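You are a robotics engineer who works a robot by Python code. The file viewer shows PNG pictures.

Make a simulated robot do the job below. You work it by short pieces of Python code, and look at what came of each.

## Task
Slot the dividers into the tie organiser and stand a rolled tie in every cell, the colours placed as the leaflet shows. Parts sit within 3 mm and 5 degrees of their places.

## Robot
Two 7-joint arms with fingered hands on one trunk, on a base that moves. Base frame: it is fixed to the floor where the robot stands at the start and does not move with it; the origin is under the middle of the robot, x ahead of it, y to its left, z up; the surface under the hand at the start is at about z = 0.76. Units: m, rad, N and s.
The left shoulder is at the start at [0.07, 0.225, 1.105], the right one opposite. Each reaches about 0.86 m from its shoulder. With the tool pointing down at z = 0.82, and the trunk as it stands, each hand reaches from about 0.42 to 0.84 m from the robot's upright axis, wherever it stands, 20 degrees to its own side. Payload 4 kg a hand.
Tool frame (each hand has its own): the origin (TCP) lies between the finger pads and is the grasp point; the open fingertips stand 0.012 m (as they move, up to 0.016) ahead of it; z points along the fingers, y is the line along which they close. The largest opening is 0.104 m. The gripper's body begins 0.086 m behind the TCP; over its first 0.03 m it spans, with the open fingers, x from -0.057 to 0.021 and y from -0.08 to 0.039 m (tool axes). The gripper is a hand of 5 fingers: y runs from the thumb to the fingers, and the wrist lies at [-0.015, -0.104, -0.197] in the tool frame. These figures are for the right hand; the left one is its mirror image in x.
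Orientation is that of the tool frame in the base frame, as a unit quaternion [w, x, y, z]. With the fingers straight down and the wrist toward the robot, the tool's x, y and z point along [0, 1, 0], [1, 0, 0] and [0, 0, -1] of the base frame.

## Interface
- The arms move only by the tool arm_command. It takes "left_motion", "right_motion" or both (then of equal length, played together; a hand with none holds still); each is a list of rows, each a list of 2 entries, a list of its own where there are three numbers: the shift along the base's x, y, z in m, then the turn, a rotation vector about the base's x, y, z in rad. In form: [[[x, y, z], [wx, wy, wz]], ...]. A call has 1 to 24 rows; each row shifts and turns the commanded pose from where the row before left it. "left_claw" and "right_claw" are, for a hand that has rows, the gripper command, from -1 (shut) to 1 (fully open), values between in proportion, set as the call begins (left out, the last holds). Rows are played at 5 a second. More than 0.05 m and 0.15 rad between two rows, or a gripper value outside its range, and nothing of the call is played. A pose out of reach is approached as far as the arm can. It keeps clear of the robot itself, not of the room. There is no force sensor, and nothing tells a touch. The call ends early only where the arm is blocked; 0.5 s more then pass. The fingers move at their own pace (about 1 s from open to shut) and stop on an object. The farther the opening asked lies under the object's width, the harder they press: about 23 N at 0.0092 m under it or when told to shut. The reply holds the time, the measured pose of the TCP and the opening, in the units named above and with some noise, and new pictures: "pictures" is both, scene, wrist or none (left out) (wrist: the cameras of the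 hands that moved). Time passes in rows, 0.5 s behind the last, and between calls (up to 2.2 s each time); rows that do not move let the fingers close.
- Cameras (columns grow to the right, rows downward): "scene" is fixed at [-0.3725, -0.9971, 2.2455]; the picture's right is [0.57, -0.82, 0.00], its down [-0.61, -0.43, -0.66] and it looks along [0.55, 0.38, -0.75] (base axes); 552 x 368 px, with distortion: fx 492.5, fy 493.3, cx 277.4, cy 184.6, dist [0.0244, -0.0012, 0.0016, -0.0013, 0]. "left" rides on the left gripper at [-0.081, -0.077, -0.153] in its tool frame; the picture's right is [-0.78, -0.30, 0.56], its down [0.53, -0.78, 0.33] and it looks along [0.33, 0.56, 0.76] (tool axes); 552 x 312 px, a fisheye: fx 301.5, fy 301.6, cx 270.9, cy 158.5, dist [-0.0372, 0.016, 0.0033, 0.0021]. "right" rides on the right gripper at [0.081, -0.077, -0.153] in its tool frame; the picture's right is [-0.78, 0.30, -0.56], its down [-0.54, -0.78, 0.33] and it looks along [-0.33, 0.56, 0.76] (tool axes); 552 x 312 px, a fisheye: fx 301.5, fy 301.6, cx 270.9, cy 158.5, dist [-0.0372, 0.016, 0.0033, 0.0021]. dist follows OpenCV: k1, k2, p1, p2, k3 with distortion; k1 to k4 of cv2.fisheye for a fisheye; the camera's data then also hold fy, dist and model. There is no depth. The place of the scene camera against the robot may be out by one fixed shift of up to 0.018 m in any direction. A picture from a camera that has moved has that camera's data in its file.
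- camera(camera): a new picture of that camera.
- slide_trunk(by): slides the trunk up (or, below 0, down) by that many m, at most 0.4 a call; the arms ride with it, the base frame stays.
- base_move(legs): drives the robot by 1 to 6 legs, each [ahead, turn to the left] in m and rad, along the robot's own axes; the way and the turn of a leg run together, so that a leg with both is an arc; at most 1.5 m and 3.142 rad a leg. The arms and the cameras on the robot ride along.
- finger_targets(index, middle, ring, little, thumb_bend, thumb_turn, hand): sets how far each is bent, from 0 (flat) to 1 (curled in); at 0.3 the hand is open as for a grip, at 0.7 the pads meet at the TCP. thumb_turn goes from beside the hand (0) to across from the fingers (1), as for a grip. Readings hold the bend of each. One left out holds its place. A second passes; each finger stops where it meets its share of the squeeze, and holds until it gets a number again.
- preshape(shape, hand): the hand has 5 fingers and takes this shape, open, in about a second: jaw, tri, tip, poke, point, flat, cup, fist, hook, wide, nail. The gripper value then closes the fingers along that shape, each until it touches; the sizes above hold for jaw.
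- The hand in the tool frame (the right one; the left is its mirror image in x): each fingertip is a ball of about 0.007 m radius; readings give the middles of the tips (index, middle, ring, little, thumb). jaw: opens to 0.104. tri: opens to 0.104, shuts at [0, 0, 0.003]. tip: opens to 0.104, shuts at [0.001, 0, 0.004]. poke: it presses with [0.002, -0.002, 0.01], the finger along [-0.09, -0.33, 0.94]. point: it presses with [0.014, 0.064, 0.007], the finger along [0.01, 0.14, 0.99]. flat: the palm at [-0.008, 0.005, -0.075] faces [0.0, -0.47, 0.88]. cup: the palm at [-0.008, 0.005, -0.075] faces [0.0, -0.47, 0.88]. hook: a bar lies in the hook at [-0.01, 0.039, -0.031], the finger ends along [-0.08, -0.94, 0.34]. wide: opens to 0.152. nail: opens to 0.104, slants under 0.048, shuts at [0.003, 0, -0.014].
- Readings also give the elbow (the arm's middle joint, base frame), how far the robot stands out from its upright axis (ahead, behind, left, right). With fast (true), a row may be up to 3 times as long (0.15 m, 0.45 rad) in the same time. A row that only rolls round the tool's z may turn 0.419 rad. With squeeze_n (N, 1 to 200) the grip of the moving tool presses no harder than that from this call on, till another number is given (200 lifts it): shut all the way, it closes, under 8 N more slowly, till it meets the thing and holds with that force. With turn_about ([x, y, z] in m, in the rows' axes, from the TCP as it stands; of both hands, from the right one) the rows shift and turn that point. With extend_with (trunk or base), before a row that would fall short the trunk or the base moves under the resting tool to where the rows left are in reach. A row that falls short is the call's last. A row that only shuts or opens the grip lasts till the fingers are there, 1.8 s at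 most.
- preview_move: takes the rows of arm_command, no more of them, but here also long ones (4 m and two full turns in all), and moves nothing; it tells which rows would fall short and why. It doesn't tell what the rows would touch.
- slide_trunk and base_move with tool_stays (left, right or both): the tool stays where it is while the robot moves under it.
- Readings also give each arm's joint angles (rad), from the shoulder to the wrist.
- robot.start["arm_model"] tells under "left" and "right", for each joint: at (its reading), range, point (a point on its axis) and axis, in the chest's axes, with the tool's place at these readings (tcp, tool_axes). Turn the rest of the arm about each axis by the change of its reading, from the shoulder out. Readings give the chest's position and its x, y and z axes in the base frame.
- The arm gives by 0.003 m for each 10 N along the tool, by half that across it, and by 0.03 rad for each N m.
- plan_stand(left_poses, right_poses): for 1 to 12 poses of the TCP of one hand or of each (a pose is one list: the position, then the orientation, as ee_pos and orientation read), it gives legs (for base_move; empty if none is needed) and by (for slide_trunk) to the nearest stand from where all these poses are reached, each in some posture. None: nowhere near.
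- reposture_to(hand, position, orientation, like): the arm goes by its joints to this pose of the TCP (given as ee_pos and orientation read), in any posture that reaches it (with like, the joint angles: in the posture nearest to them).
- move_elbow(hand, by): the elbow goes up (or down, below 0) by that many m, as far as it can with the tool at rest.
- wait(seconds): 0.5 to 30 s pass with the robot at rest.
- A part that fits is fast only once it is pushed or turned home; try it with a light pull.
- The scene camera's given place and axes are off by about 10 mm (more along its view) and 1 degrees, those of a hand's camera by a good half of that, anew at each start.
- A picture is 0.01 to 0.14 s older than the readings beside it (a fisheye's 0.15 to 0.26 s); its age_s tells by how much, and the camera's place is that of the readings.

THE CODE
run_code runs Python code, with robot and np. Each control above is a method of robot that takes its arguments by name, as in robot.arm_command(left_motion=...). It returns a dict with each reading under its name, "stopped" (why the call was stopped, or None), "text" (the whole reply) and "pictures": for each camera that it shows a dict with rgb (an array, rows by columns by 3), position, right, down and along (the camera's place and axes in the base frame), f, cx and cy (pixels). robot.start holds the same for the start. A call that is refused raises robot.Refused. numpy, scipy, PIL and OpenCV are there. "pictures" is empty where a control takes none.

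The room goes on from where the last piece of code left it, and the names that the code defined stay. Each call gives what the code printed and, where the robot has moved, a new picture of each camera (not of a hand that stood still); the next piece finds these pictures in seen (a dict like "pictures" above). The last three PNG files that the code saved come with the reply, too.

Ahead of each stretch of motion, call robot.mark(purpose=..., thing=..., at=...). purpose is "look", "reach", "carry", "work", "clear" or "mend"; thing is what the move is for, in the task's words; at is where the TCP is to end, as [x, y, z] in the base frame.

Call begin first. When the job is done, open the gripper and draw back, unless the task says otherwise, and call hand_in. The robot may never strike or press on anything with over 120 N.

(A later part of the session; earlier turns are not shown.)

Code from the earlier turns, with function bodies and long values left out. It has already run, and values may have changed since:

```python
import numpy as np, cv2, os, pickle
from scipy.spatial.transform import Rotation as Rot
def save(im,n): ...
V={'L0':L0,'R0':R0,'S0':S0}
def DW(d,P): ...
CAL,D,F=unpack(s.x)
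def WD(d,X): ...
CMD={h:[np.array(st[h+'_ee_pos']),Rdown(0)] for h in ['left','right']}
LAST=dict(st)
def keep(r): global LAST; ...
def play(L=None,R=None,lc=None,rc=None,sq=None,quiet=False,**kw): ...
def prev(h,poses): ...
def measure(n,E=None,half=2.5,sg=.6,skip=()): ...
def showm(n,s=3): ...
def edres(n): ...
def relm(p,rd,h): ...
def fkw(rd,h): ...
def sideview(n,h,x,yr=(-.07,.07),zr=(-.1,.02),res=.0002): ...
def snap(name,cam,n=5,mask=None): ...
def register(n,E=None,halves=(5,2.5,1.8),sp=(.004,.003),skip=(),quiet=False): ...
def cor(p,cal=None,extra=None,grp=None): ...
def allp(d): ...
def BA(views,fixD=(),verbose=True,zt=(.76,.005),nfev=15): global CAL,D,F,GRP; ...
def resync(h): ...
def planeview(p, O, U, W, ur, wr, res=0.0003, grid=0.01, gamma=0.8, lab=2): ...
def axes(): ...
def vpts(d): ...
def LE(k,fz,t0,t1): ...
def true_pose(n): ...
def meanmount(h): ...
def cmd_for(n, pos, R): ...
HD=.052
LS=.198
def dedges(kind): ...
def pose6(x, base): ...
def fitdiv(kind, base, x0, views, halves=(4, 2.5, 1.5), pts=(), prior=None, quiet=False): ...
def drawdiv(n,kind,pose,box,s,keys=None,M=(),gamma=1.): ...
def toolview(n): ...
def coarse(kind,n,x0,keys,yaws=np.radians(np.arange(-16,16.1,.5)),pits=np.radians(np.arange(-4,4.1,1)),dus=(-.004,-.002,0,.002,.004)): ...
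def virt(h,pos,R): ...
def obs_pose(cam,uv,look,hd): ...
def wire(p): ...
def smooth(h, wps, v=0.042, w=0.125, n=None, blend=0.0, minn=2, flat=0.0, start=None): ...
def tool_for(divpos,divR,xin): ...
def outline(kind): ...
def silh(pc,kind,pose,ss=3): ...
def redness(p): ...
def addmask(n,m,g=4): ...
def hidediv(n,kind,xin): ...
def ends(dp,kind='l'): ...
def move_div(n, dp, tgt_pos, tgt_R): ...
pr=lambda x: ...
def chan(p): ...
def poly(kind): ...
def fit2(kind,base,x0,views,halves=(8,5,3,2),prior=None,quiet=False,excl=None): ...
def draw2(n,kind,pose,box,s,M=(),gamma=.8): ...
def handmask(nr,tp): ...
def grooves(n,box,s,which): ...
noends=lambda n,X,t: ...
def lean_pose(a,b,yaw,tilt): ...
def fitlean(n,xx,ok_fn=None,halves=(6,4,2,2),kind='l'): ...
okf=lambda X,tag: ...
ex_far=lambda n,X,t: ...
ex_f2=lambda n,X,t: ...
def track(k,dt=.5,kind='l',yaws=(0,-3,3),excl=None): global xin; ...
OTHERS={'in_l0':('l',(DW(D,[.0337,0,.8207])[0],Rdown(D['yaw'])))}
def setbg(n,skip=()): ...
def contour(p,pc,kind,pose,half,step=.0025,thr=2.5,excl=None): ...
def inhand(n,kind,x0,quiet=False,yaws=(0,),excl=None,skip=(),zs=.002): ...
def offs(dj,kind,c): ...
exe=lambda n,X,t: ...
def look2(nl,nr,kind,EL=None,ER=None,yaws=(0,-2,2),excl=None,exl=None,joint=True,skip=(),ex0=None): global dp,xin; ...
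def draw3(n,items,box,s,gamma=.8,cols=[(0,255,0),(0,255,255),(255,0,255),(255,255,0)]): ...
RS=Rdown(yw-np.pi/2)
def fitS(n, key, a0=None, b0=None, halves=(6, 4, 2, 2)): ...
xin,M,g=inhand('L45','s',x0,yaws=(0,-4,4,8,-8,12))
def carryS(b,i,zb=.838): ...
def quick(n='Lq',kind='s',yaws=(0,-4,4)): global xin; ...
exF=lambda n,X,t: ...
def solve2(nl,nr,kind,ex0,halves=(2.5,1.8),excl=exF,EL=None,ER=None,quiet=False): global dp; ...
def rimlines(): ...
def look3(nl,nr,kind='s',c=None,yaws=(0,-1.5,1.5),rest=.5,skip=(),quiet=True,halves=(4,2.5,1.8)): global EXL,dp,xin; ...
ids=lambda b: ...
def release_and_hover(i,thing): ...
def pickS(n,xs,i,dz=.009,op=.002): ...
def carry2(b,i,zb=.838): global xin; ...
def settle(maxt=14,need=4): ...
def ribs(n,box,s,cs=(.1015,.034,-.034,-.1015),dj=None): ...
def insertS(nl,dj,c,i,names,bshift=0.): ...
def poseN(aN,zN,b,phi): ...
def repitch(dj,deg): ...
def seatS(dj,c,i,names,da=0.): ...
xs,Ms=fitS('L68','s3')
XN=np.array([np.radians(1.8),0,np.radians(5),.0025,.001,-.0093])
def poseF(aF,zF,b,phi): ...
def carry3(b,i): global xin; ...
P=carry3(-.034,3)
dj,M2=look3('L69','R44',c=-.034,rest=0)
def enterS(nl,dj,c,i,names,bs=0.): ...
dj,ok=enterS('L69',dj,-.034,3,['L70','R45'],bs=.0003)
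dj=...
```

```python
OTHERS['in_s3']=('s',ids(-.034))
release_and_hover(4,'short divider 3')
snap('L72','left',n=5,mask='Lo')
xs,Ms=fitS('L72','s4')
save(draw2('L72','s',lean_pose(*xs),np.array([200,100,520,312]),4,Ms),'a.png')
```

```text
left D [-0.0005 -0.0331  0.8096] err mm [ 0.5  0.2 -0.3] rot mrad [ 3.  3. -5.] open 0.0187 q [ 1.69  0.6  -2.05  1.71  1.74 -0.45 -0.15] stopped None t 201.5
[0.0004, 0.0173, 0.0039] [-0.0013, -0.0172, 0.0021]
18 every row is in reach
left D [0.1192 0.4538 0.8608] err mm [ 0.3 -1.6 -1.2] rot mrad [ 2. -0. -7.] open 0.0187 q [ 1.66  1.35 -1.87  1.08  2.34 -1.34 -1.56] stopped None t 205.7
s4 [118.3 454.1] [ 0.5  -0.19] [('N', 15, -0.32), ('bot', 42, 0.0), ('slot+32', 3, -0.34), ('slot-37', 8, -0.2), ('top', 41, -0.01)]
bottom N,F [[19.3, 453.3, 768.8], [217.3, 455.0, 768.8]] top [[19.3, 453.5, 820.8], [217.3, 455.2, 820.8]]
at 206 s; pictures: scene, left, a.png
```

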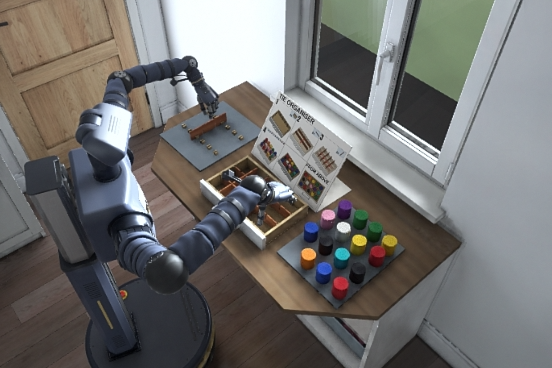

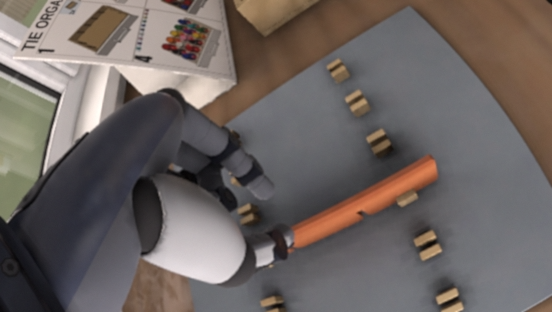

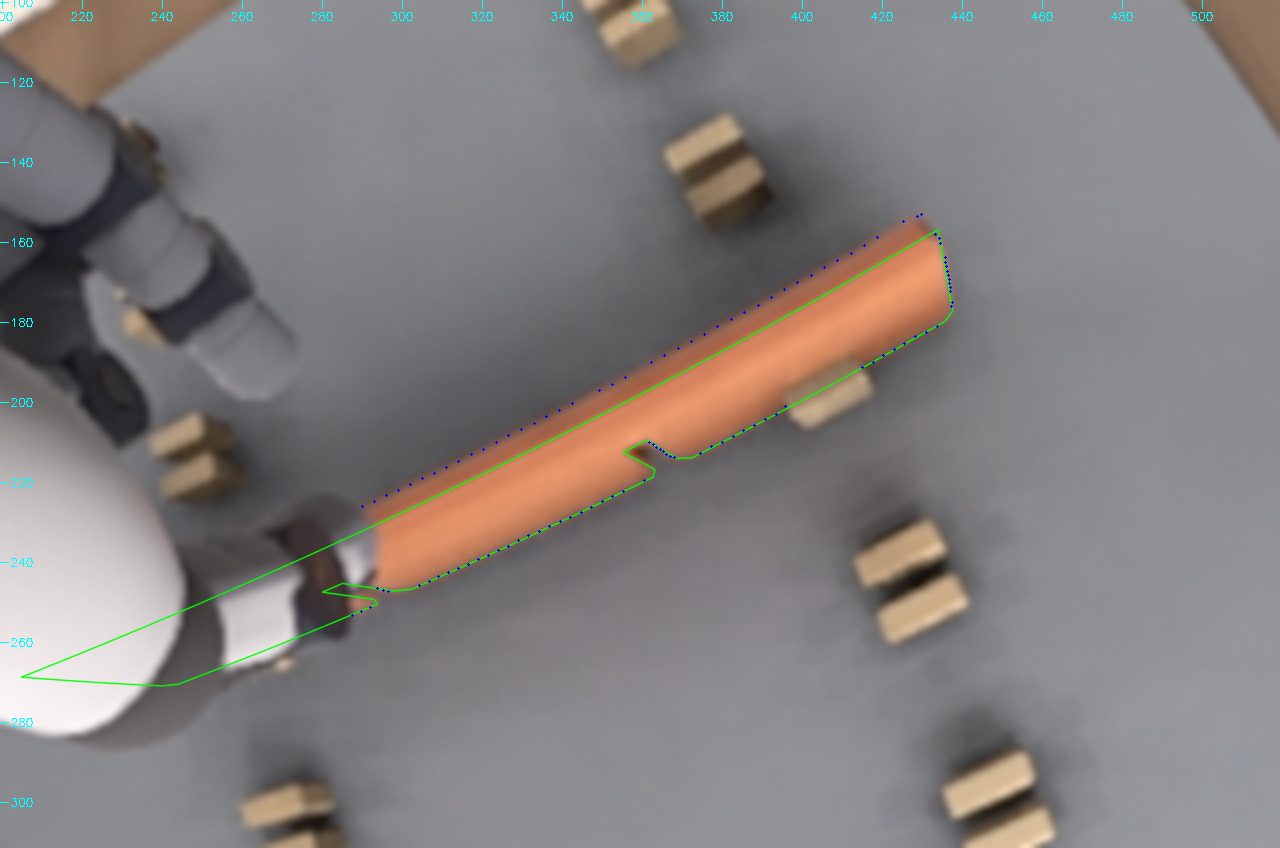

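```python
XN=np.array([np.radians(2.4),0,np.radians(5),.0017,.001,-.0095])
p,Rc=pickS('L72',xs,4)
print(LAST['left_opening'])
P=carry3(-.1015,4);assert len(P)<=24
play(L=P)
settle(need=2)
dj,M2=look3('L73','R47',c=-.1015,rest=0)
save(ribs('L73',[300,20,520,312],4,dj=dj),'a.png')
save(draw2('R47','s',dj,np.array([40,20,240,170]),6,M2),'c.png')
```

```text
left D [0.1164 0.4564 0.8132] err mm [ 0.4 -0.7  0.7] rot mrad [ 7. -1. -7.] open 0.0187 q [ 1.53  1.32 -1.87  1.05  2.41 -1.24 -1.63] stopped None t 208.3
left D [0.1164 0.456  0.8133] err mm [ 0.3 -1.1  0.8] rot mrad [ 7. -1. -5.] open 0.0002 q [ 1.53  1.32 -1.87  1.05  2.41 -1.24 -1.63] stopped None t 210.0
[-0.0021, 0.0038, 0.0033] [0.0008, -0.0073, 0.0028]
0.0002
24 every row is in reach
left D [-0.001  -0.1005  0.8817] err mm [0.  0.5 0. ] rot mrad [ 2.  3. -7.] open 0.0002 q [ 1.74  0.44 -1.91  1.54  1.88 -0.64 -0.15] stopped None t 215.9
216.4 [ 3.  -1.3  7.5] [ 2.6 -5.4 -5.8] 95 0.0002 [-0.0016, 0.0052, 0.0041] [-0.0005, -0.007, 0.0015]
216.9 [ 3.3 -1.4  6.6] [ 2.2 -4.5 -3.2] 94 0.0002 [-0.0016, 0.0052, 0.0041] [-0.0012, -0.0058, 0.0017]
217.4 [ 3.2 -1.2  6.3] [ 2.2 -4.7 -3.6] 101 0.0002 [-0.0016, 0.0052, 0.0041] [-0.0012, -0.0058, 0.0017]
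217.9 [ 3.3 -1.1  6.1] [ 2.  -4.5 -3.2] 101 0.0002 [-0.0016, 0.0052, 0.0041] [-0.0012, -0.0058, 0.0017]
in hand [ 3.2 -1.3  6.1] [ 2.2 -4.6 -3.3] good 100
L73 ex [ 0.1 -0.2 -2.3  1.6  2.8 -0.4] sd [2.9 2.5 1.5 0.3 0.4 0.3]
L73 [('BLi-BRi', 7, -0.02), ('FLi-FRi', 14, -0.05), ('BRi-FRi', 27, -0.0), ('BRo-FRo', 30, 0.03), ('PLf-PRf', 66, 0.05)]
left only: bottom N,F [[-100.7, -91.1, 841.0], [96.6, -96.9, 825.6]] top [[-96.7, -92.0, 892.8], [100.6, -97.8, 877.4]]
both (good 142): bottom N,F [[-100.9, -91.8, 839.0], [96.6, -97.0, 824.8]] top [[-97.1, -93.0, 890.9], [100.3, -98.2, 876.6]]
OFF b [9.7 4.5] a -2.1 z [839.  824.8]
at 218 s; pictures: scene, left, a.png, c.png
```

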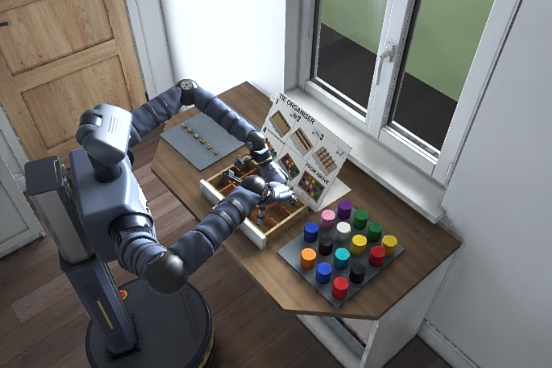

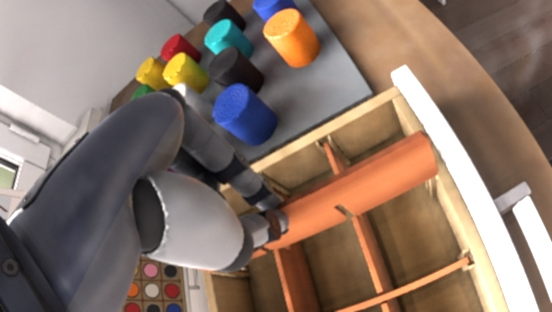

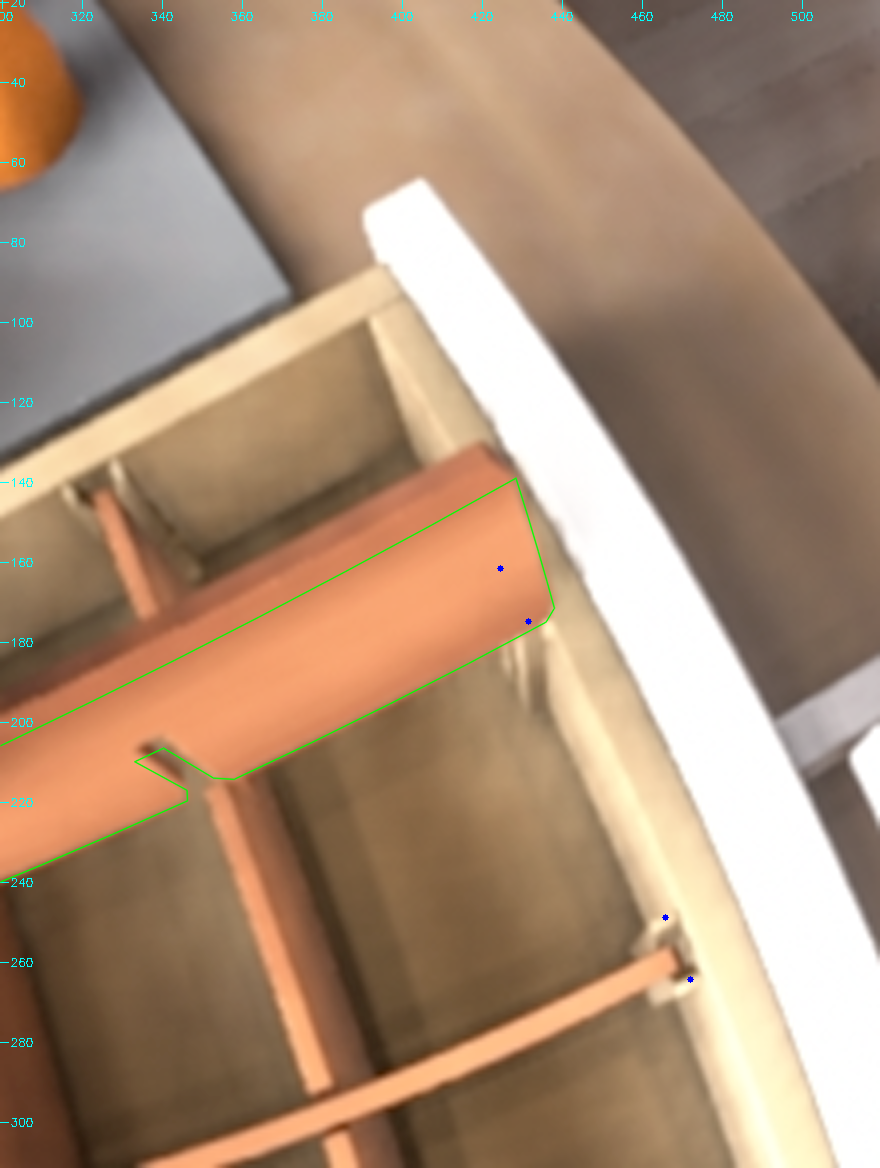

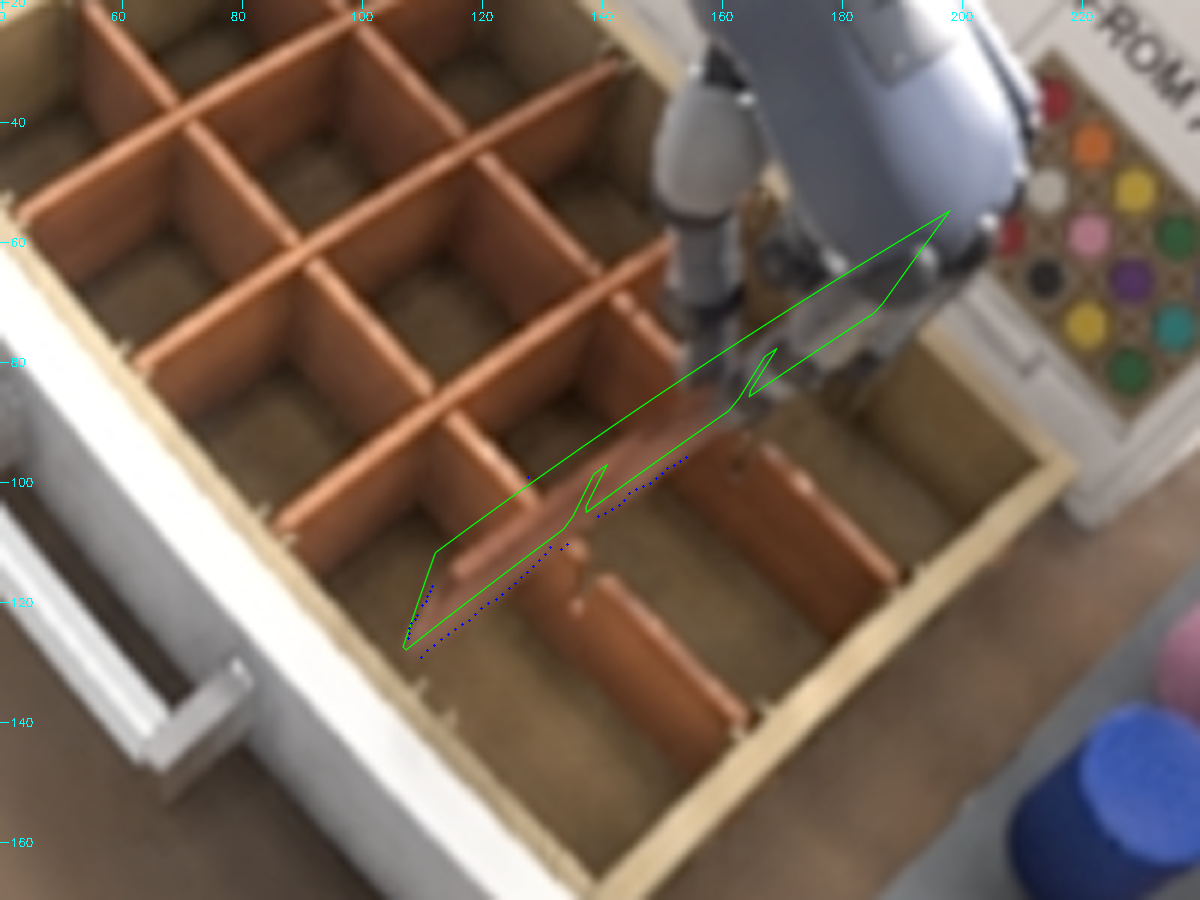

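```python
def inhand_multi(n,kind='s',rolls=(2,6,10),yaws=(5,)):
    best=None
    for r_ in rolls:
        for y_ in yaws:
            x0=XN.copy();x0[0]=np.radians(r_);x0[2]=np.radians(y_);x0[4]=0
            try: x,M,g=inhand(n,kind,x0,quiet=True)
            except Exception as e: continue
            print('  ',r_,y_,np.degrees(x[:3]).round(1),(x[3:]*1000).round(1),g)
            sc=g-2*abs(x[5]*1000+10)-3*abs(x[4]*1000)
            if best is None or sc>best[0]: best=(sc,x)
    return best[1]
xin=inhand_multi('L73',rolls=(2,6,9,12),yaws=(3,7))
dj,M2=solve2('L73','R47','s',V['L73']['ex'])
print(offs(dj,'s',-.1015))
save(ribs('L73',[230,80,520,280],4,dj=dj),'a.png')
save(draw2('R47','s',dj,np.array([40,20,240,170]),6,M2),'c.png')
```

```text
2 3 [17.   0.8  5.7] [-0.   5.3 -8.4] 66
   2 7 [ 6.9 -0.9  6.1] [ 1.6 -1.8 -4.6] 94
   6 3 [17.5  0.7  5.8] [-0.   5.7 -8.5] 67
   6 7 [ 6.9 -0.9  6.1] [ 1.6 -1.7 -4.5] 93
   9 3 [17.4  0.3  6. ] [ 0.2  5.7 -8.2] 66
   9 7 [ 6.9 -0.8  6.1] [ 1.6 -1.7 -4.6] 89
   12 3 [17.4  0.2  6. ] [ 0.2  5.7 -8.2] 66
   12 7 [ 6.9 -0.8  6.1] [ 1.6 -1.7 -4.6] 87
L73 ex [ 0.8 -1.6  0.8  1.7  2.6 -0.7] sd [2.9 2.7 2.3 0.3 0.5 0.4]
L73 [('BLi-BRi', 7, -0.03), ('FLi-FRi', 13, -0.25), ('BRi-FRi', 27, 0.01), ('BRo-FRo', 31, 0.02)]
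left only: bottom N,F [[-100.6, -91.1, 841.8], [96.8, -96.1, 827.4]] top [[-96.9, -95.4, 893.5], [100.5, -100.5, 879.1]]
fit deg [ 0.95  0.43 -0.12] mm [-0.5  1.9  2.6] sd [0.13 0.22 0.11 0.13 0.15 0.26] good 170
   L73 [('N', 18, -0.05), ('bot', 42, 0.14), ('bot*', 11, 0.1), ('slot+32', 1, -0.33), ('slot-37', 2, -0.03), ('top', 21, 0.07), ('top*', 1, 0.19)]
   R47 [('N', 18, -0.31), ('bot', 19, 0.29), ('bot*', 18, 0.07), ('top', 9, 0.09), ('top*', 16, 0.23)]
both: bottom N,F [[-100.9, -92.0, 838.4], [96.6, -96.8, 825.5]] top [[-97.7, -97.2, 890.0], [99.8, -101.9, 877.1]]
(array([0.0095, 0.0047]), np.float64(-0.002167708197970665), array([0.8384, 0.8255]))
at 218 s; pictures: a.png, c.png
```

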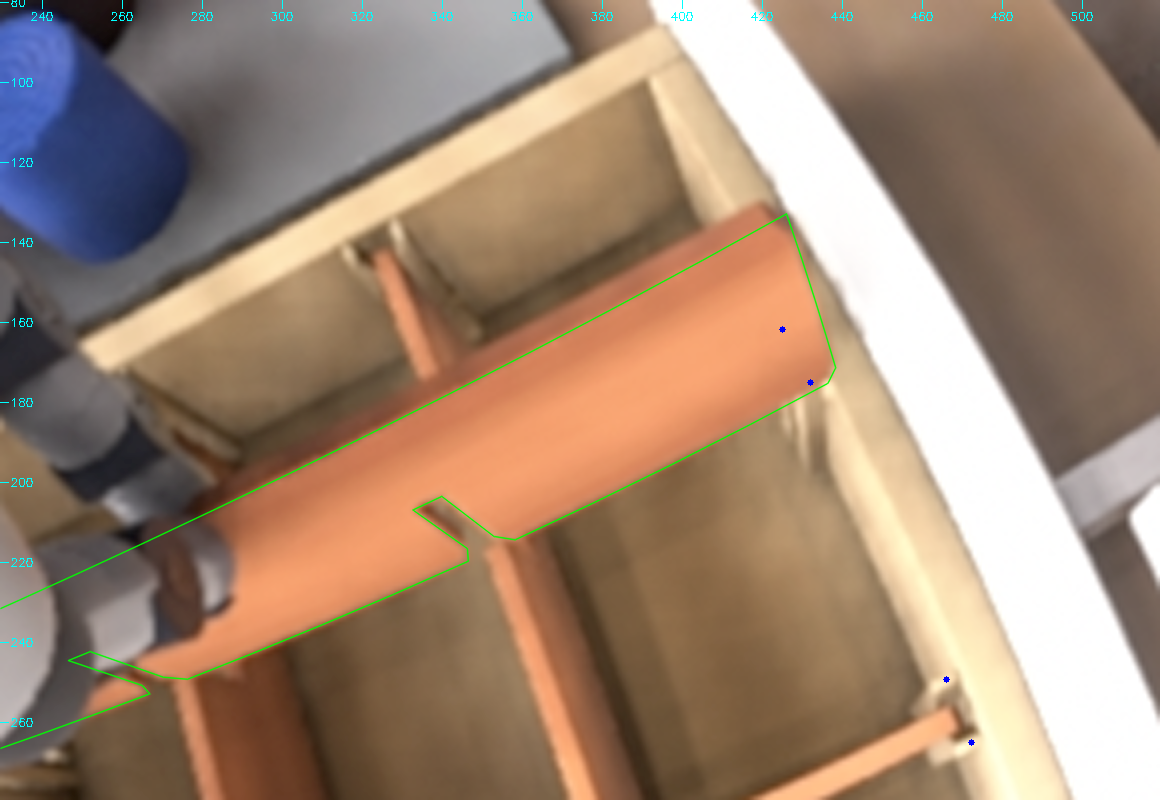

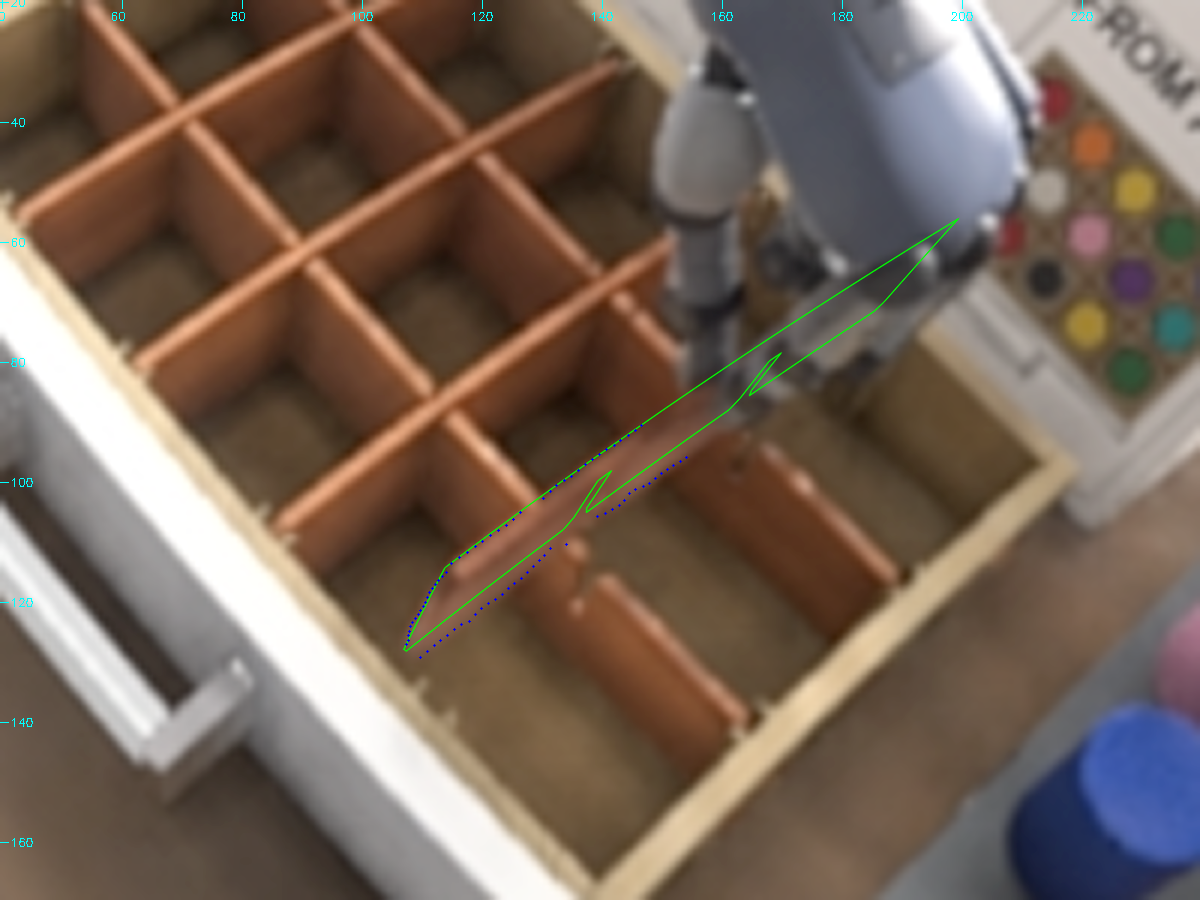

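```python
t=move_div('L73',dj,*poseF(.0980,.8290,-.1015,3))
c0,R0=CMD['left']
print(WD(D,[c0,t[0]]).round(4), np.degrees(Rot.from_matrix(t[1]@R0.T).as_rotvec()).round(2))
mid=(c0+(t[0]-c0)*.3+[0,0,.003],Rot.from_matrix(np.array([R0,t[1]])).mean(weights=[.7,.3]).as_matrix())
play(L=smooth('left',[mid,t],n=5,blend=.1))
dj,M2=look3('L74','R48',c=-.1015,yaws=(0,-3,3))
print(LAST['left_fingertips'][0],LAST['left_fingertips'][4])
save(ribs('L74',[230,80,520,280],4,dj=dj),'a.png')
save(draw2('R48','s',dj,np.array([40,20,240,170]),6,M2),'c.png')
```

```text
[[-0.0009 -0.1011  0.8817]
 [-0.0001 -0.1032  0.8843]] [-5.63  0.58  1.71]
left D [-0.0002 -0.1051  0.8853] err mm [-0.5 -1.7  1. ] rot mrad [ 3.  0. -0.] open 0.0002 q [ 1.73  0.48 -1.92  1.61  1.82 -0.52 -0.08] stopped None t 219.1
in hand [ 7.2 -0.7  3.3] [ 1.  -0.8 -1.8] good 120
L74 ex [ 0.1  0.6 -1.7  0.5  1.7  0.4] sd [2.9 2.5 1.6 0.3 0.5 0.3]
L74 [('BLi-BRi', 6, 0.0), ('FLi-FRi', 11, -0.11), ('BRi-FRi', 26, 0.03), ('BRo-FRo', 29, -0.02), ('PLf-PRf', 66, 0.08)]
left only: bottom N,F [[-100.3, -107.1, 840.4], [97.2, -97.5, 829.4]] top [[-97.4, -106.4, 892.3], [100.1, -96.7, 881.3]]
both (good 173): bottom N,F [[-100.3, -107.3, 839.4], [97.2, -97.6, 829.3]] top [[-97.6, -107.0, 891.4], [99.9, -97.3, 881.2]]
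OFF b [-5.8  3.9] a -1.5 z [839.4 829.3]
[-0.0016, 0.0052, 0.0041] [-0.0007, -0.0069, 0.0029]
at 220 s; pictures: scene, left, a.png, c.png
```

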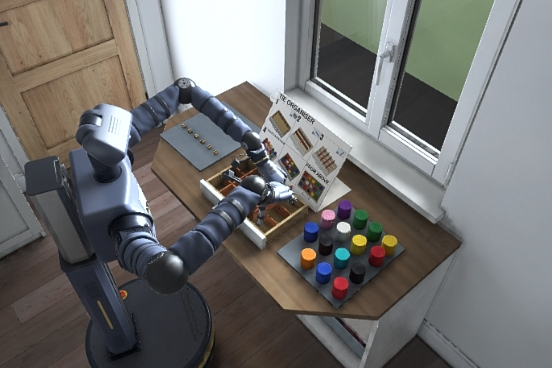

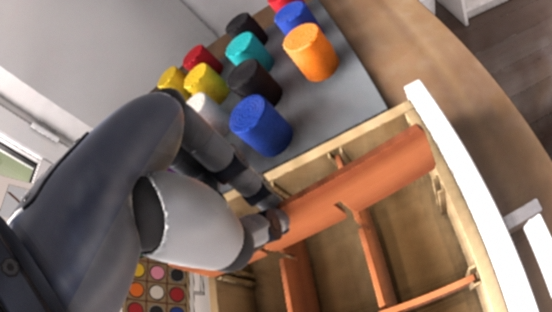

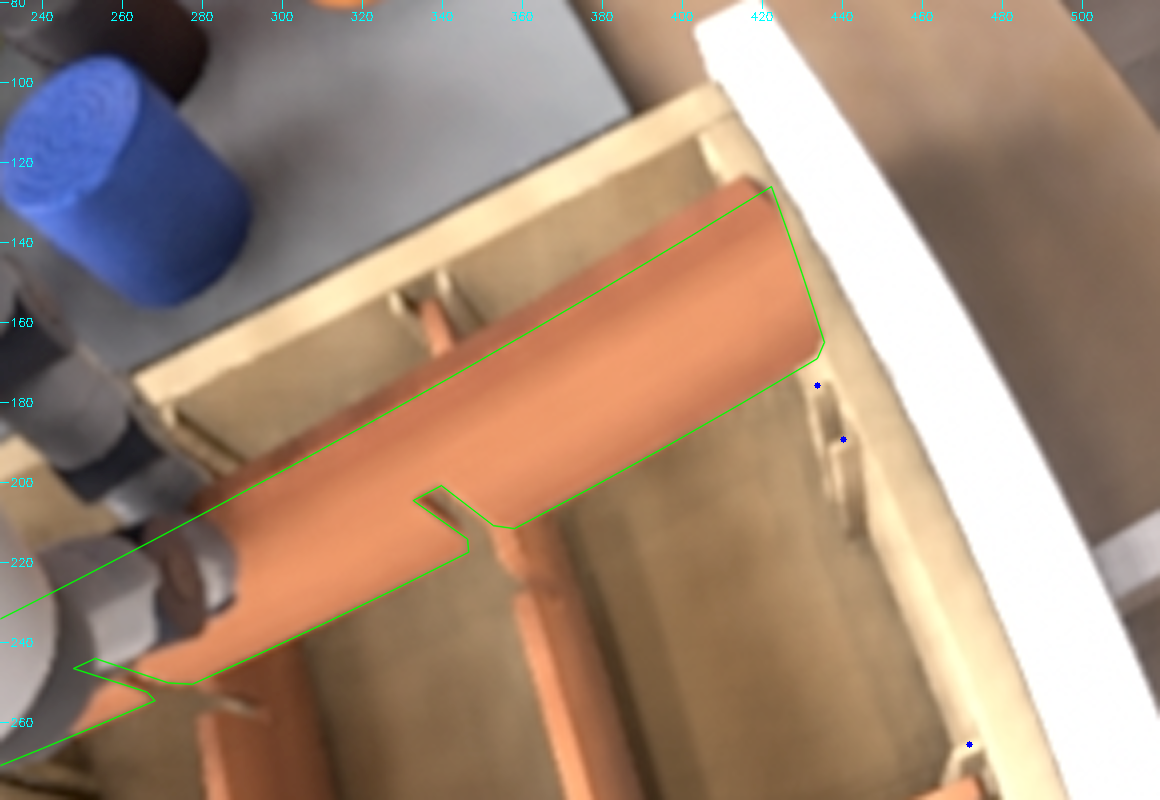

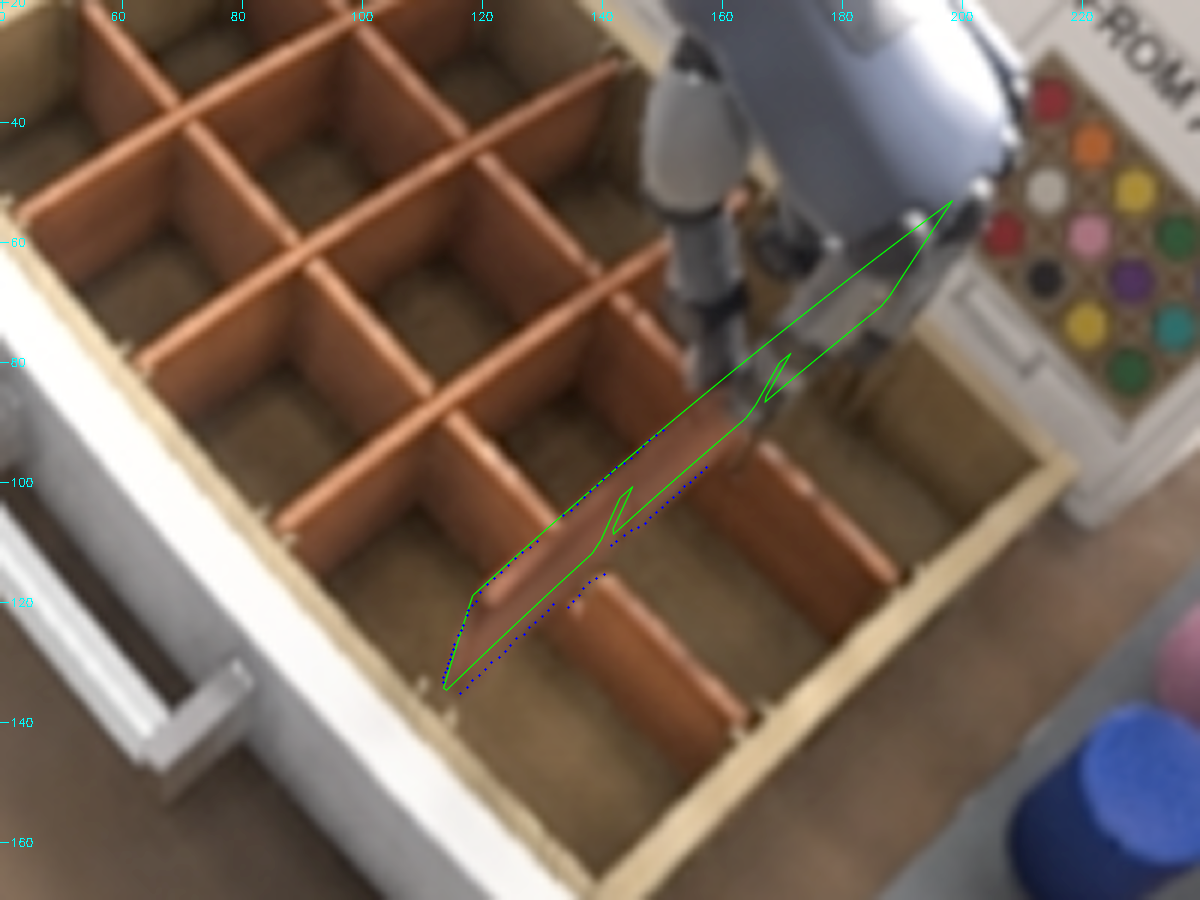

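```python
def settle(maxt=14,need=4):
    H=[]
    for i in range(int(maxt/.5)):
        keep(robot.wait(seconds=.5))
        x,g=quick(yaws=(0,-3,3))
        H.append(np.degrees(x[2]));print(LAST['clock'],np.degrees(x[:3]).round(1),(x[3:]*1000).round(1),g,LAST['left_opening'],LAST['left_fingertips'][0],LAST['left_fingertips'][4])
        if len(H)>=need and np.ptp(H[-need:])<.35 and 0<H[-1]<9: break
        if x[5]>0.0005: print('slipping');break
settle(need=3,maxt=5)
dj,M2=look3('L75','R49',c=-.1015,rest=0)
t=move_div('L75',dj,*poseF(.0980,.8285,-.1015,3))
play(L=smooth('left',[t],n=4))
dj,M2=look3('L76','R50',c=-.1015)
save(ribs('L76',[230,80,520,280],4,dj=dj),'a.png')
```

```text
220.1 [ 7.2 -0.5  2.7] [ 0.9 -0.8 -1.9] 119 0.0002 [-0.0016, 0.0052, 0.0041] [-0.0007, -0.0069, 0.0029]
220.6 [ 7.2 -0.5  2.4] [ 0.9 -0.7 -1.9] 122 0.0002 [-0.0016, 0.0052, 0.0041] [-0.0007, -0.0069, 0.0029]
221.2 [ 7.1 -0.6  2.3] [ 0.9 -0.8 -1.9] 116 0.0002 [-0.0016, 0.0052, 0.0041] [-0.0007, -0.0069, 0.0029]
221.7 [ 6.2 -0.2  0.4] [ 1.  -1.2 -1.7] 128 0.0002 [-0.002, 0.004, 0.0047] [-0.0011, -0.0073, 0.0028]
222.2 [ 6.2 -0.2  0.4] [ 1.  -1.3 -1.8] 131 0.0002 [-0.002, 0.004, 0.0047] [-0.0011, -0.0073, 0.0028]
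222.7 [ 6.3 -0.1  0.3] [ 0.9 -1.2 -1.7] 129 0.0002 [-0.002, 0.004, 0.0047] [-0.0011, -0.0073, 0.0028]
in hand [ 6.2 -0.2  0.4] [ 1.  -1.3 -1.8] good 132
L75 ex [ 0.1  0.6 -1.9  0.4  1.8  0.5] sd [2.9 2.5 1.7 0.3 0.5 0.3]
L75 [('BLi-BRi', 4, 0.01), ('FLi-FRi', 15, -0.12), ('BRi-FRi', 26, 0.03), ('BRo-FRo', 29, -0.01), ('PLf-PRf', 66, 0.09)]
left only: bottom N,F [[-99.6, -112.5, 839.9], [97.2, -92.5, 829.9]] top [[-97.1, -111.0, 891.8], [99.6, -90.9, 881.8]]
both (good 178): bottom N,F [[-99.6, -112.7, 839.0], [97.1, -92.6, 829.8]] top [[-97.3, -111.6, 891.0], [99.5, -91.5, 881.7]]
OFF b [-11.2   8.9] a -1.2 z [839.  829.8]
left D [-0.0004 -0.1042  0.8827] err mm [-1.1 -0.9 -0.9] rot mrad [ 0.  0. -1.] open 0.0002 q [ 1.68  0.48 -1.85  1.54  1.96 -0.61 -0.32] stopped None t 223.8
in hand [ 6.3 -0.   0.5] [ 0.9 -1.1 -1.5] good 124
L76 ex [-0.3 -0.2 -2.2  1.1  2.2  0.4] sd [2.8 2.5 1.6 0.3 0.5 0.3]
L76 [('BLi-BRi', 5, -0.01), ('FLi-FRi', 15, -0.07), ('BRi-FRi', 25, 0.1), ('BRo-FRo', 28, -0.08), ('PLf-PRf', 67, 0.05)]
left only: bottom N,F [[-99.6, -100.7, 838.4], [98.0, -101.3, 827.4]] top [[-96.7, -100.3, 890.3], [100.9, -100.9, 879.3]]
both (good 183): bottom N,F [[-99.7, -100.9, 837.6], [98.0, -101.3, 827.3]] top [[-97.0, -100.9, 889.6], [100.7, -101.3, 879.2]]
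OFF b [0.6 0.2] a -0.9 z [837.6 827.3]
at 224 s; pictures: scene, left, a.png
```

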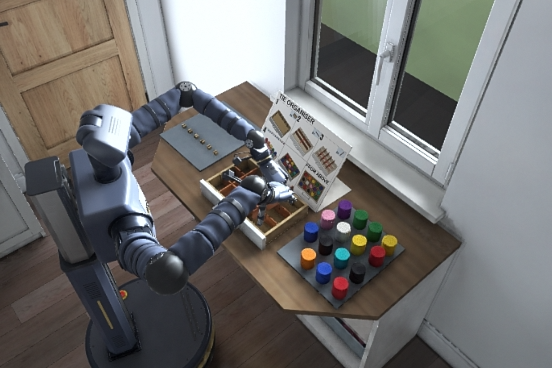

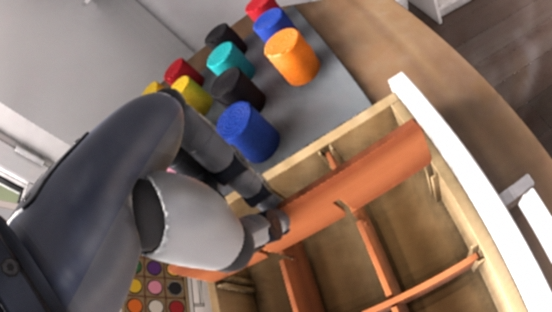

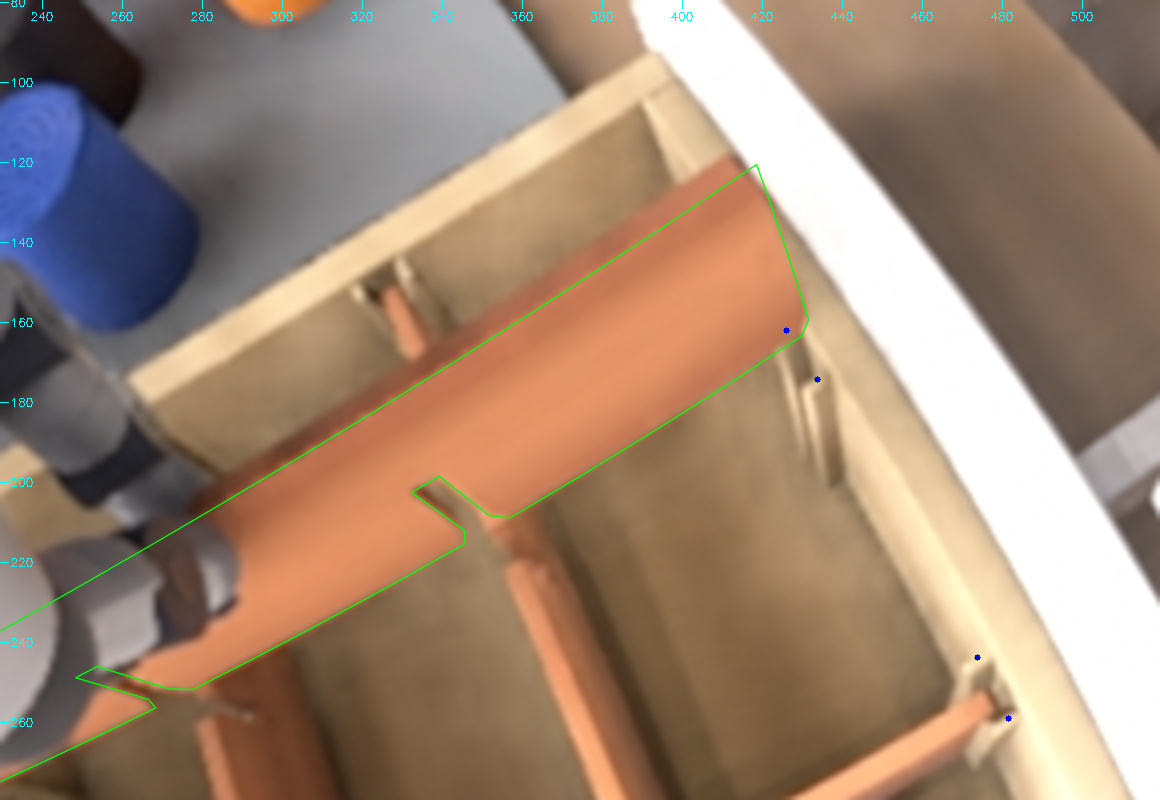

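```python
def enterS2(nl,dj,c,i,names,bs=0.):
    b=c+bs
    T=[move_div(nl,dj,*q) for q in [poseF(.0982,.819,b,3),poseN(-.0980,.8235,b,2),poseN(-.0987,.810,b,.4)]]
    robot.mark(purpose='work',thing='short divider %d, into its grooves'%i,at=T[-1][0].tolist())
    P=smooth('left',[T[0]],n=2)+smooth('left',[T[1]],n=2,start=T[0])+smooth('left',[T[2]],n=3,start=T[1])
    play(L=P)
    dj,M2=look3(names[0],names[1],c=c)
    o=offs(dj,'s',b);ok=np.abs(o[0]).max()<.003 and np.abs(o[2]-.810).max()<.0045
    if not ok:
        print('NOT IN');save(draw2(names[0],'s',dj,np.array([130,80,500,312]),3,M2),'a.png');save(draw2(names[1],'s',dj,np.array([40,20,240,170]),6),'c.png')
    return dj,ok
dj,ok=enterS2('L76',dj,-.1015,4,['L77','R51'],bs=.0003)
if ok: dj=seatS(dj,-.1015,4,['L78','R52'],da=-offs(dj,'s',0)[1])
```

```text
left D [ 0.0006 -0.1024  0.8595] err mm [ 1.3  0.5 -0.9] rot mrad [ 0. -1. -2.] open 0.0002 q [ 1.67  0.47 -1.89  1.57  1.87 -0.55 -0.27] stopped None t 226.0
in hand [5.7 0.2 0.3] [ 0.7 -0.5 -0.7] good 117
L77 ex [ 0.3  1.5 -3.1  1.3  2.9  0.4] sd [2.8 2.3 1.5 0.2 0.4 0.3]
L77 [('BLi-BRi', 6, 0.07), ('FLi-FRi', 35, -0.25), ('BRi-FRi', 27, 0.07), ('BRo-FRo', 30, -0.05), ('PLf-PRf', 69, 0.22)]
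left only: bottom N,F [[-98.8, -101.9, 810.2], [99.2, -101.6, 808.2]] top [[-98.3, -101.1, 862.2], [99.7, -100.8, 860.2]]
both (good 157): bottom N,F [[-98.8, -101.4, 810.6], [99.2, -101.9, 807.9]] top [[-98.1, -100.8, 862.6], [99.9, -101.3, 859.9]]
OFF b [ 0.1 -0.4] a 0.2 z [810.6 807.9]
left D [-0.0003 -0.1047  0.8191] err mm [ 0.2 -1.5 -0.1] rot mrad [ 5.  1. -4.] open 0.0002 q [ 1.59  0.45 -1.92  1.53  1.84 -0.48 -0.3 ] stopped None t 228.6
in hand [6.8 0.  0.9] [3.6 1.4 2.6] good 93
L78 ex [ 0.9  4.3 -3.9  0.6  2.2  1.3] sd [2.8 2.  1.4 0.2 0.4 0.2]
L78 [('BLi-BRi', 11, 0.13), ('FLi-FRi', 59, -0.39), ('BRi-FRi', 27, -0.06), ('BRo-FRo', 31, 0.08), ('PLf-PRf', 60, 0.38)]
left only: bottom N,F [[-96.4, -102.1, 767.3], [101.6, -104.3, 764.0]] top [[-95.5, -102.4, 819.3], [102.5, -104.6, 816.0]]
both (good 138): bottom N,F [[-95.6, -101.4, 768.8], [102.4, -101.7, 768.1]] top [[-95.5, -101.5, 820.8], [102.5, -101.8, 820.1]]
OFF b [ 0.1 -0.2] a 3.4 z [768.8 768.1]
at 229 s; pictures: scene, left, a.png, b.png, c.png
```

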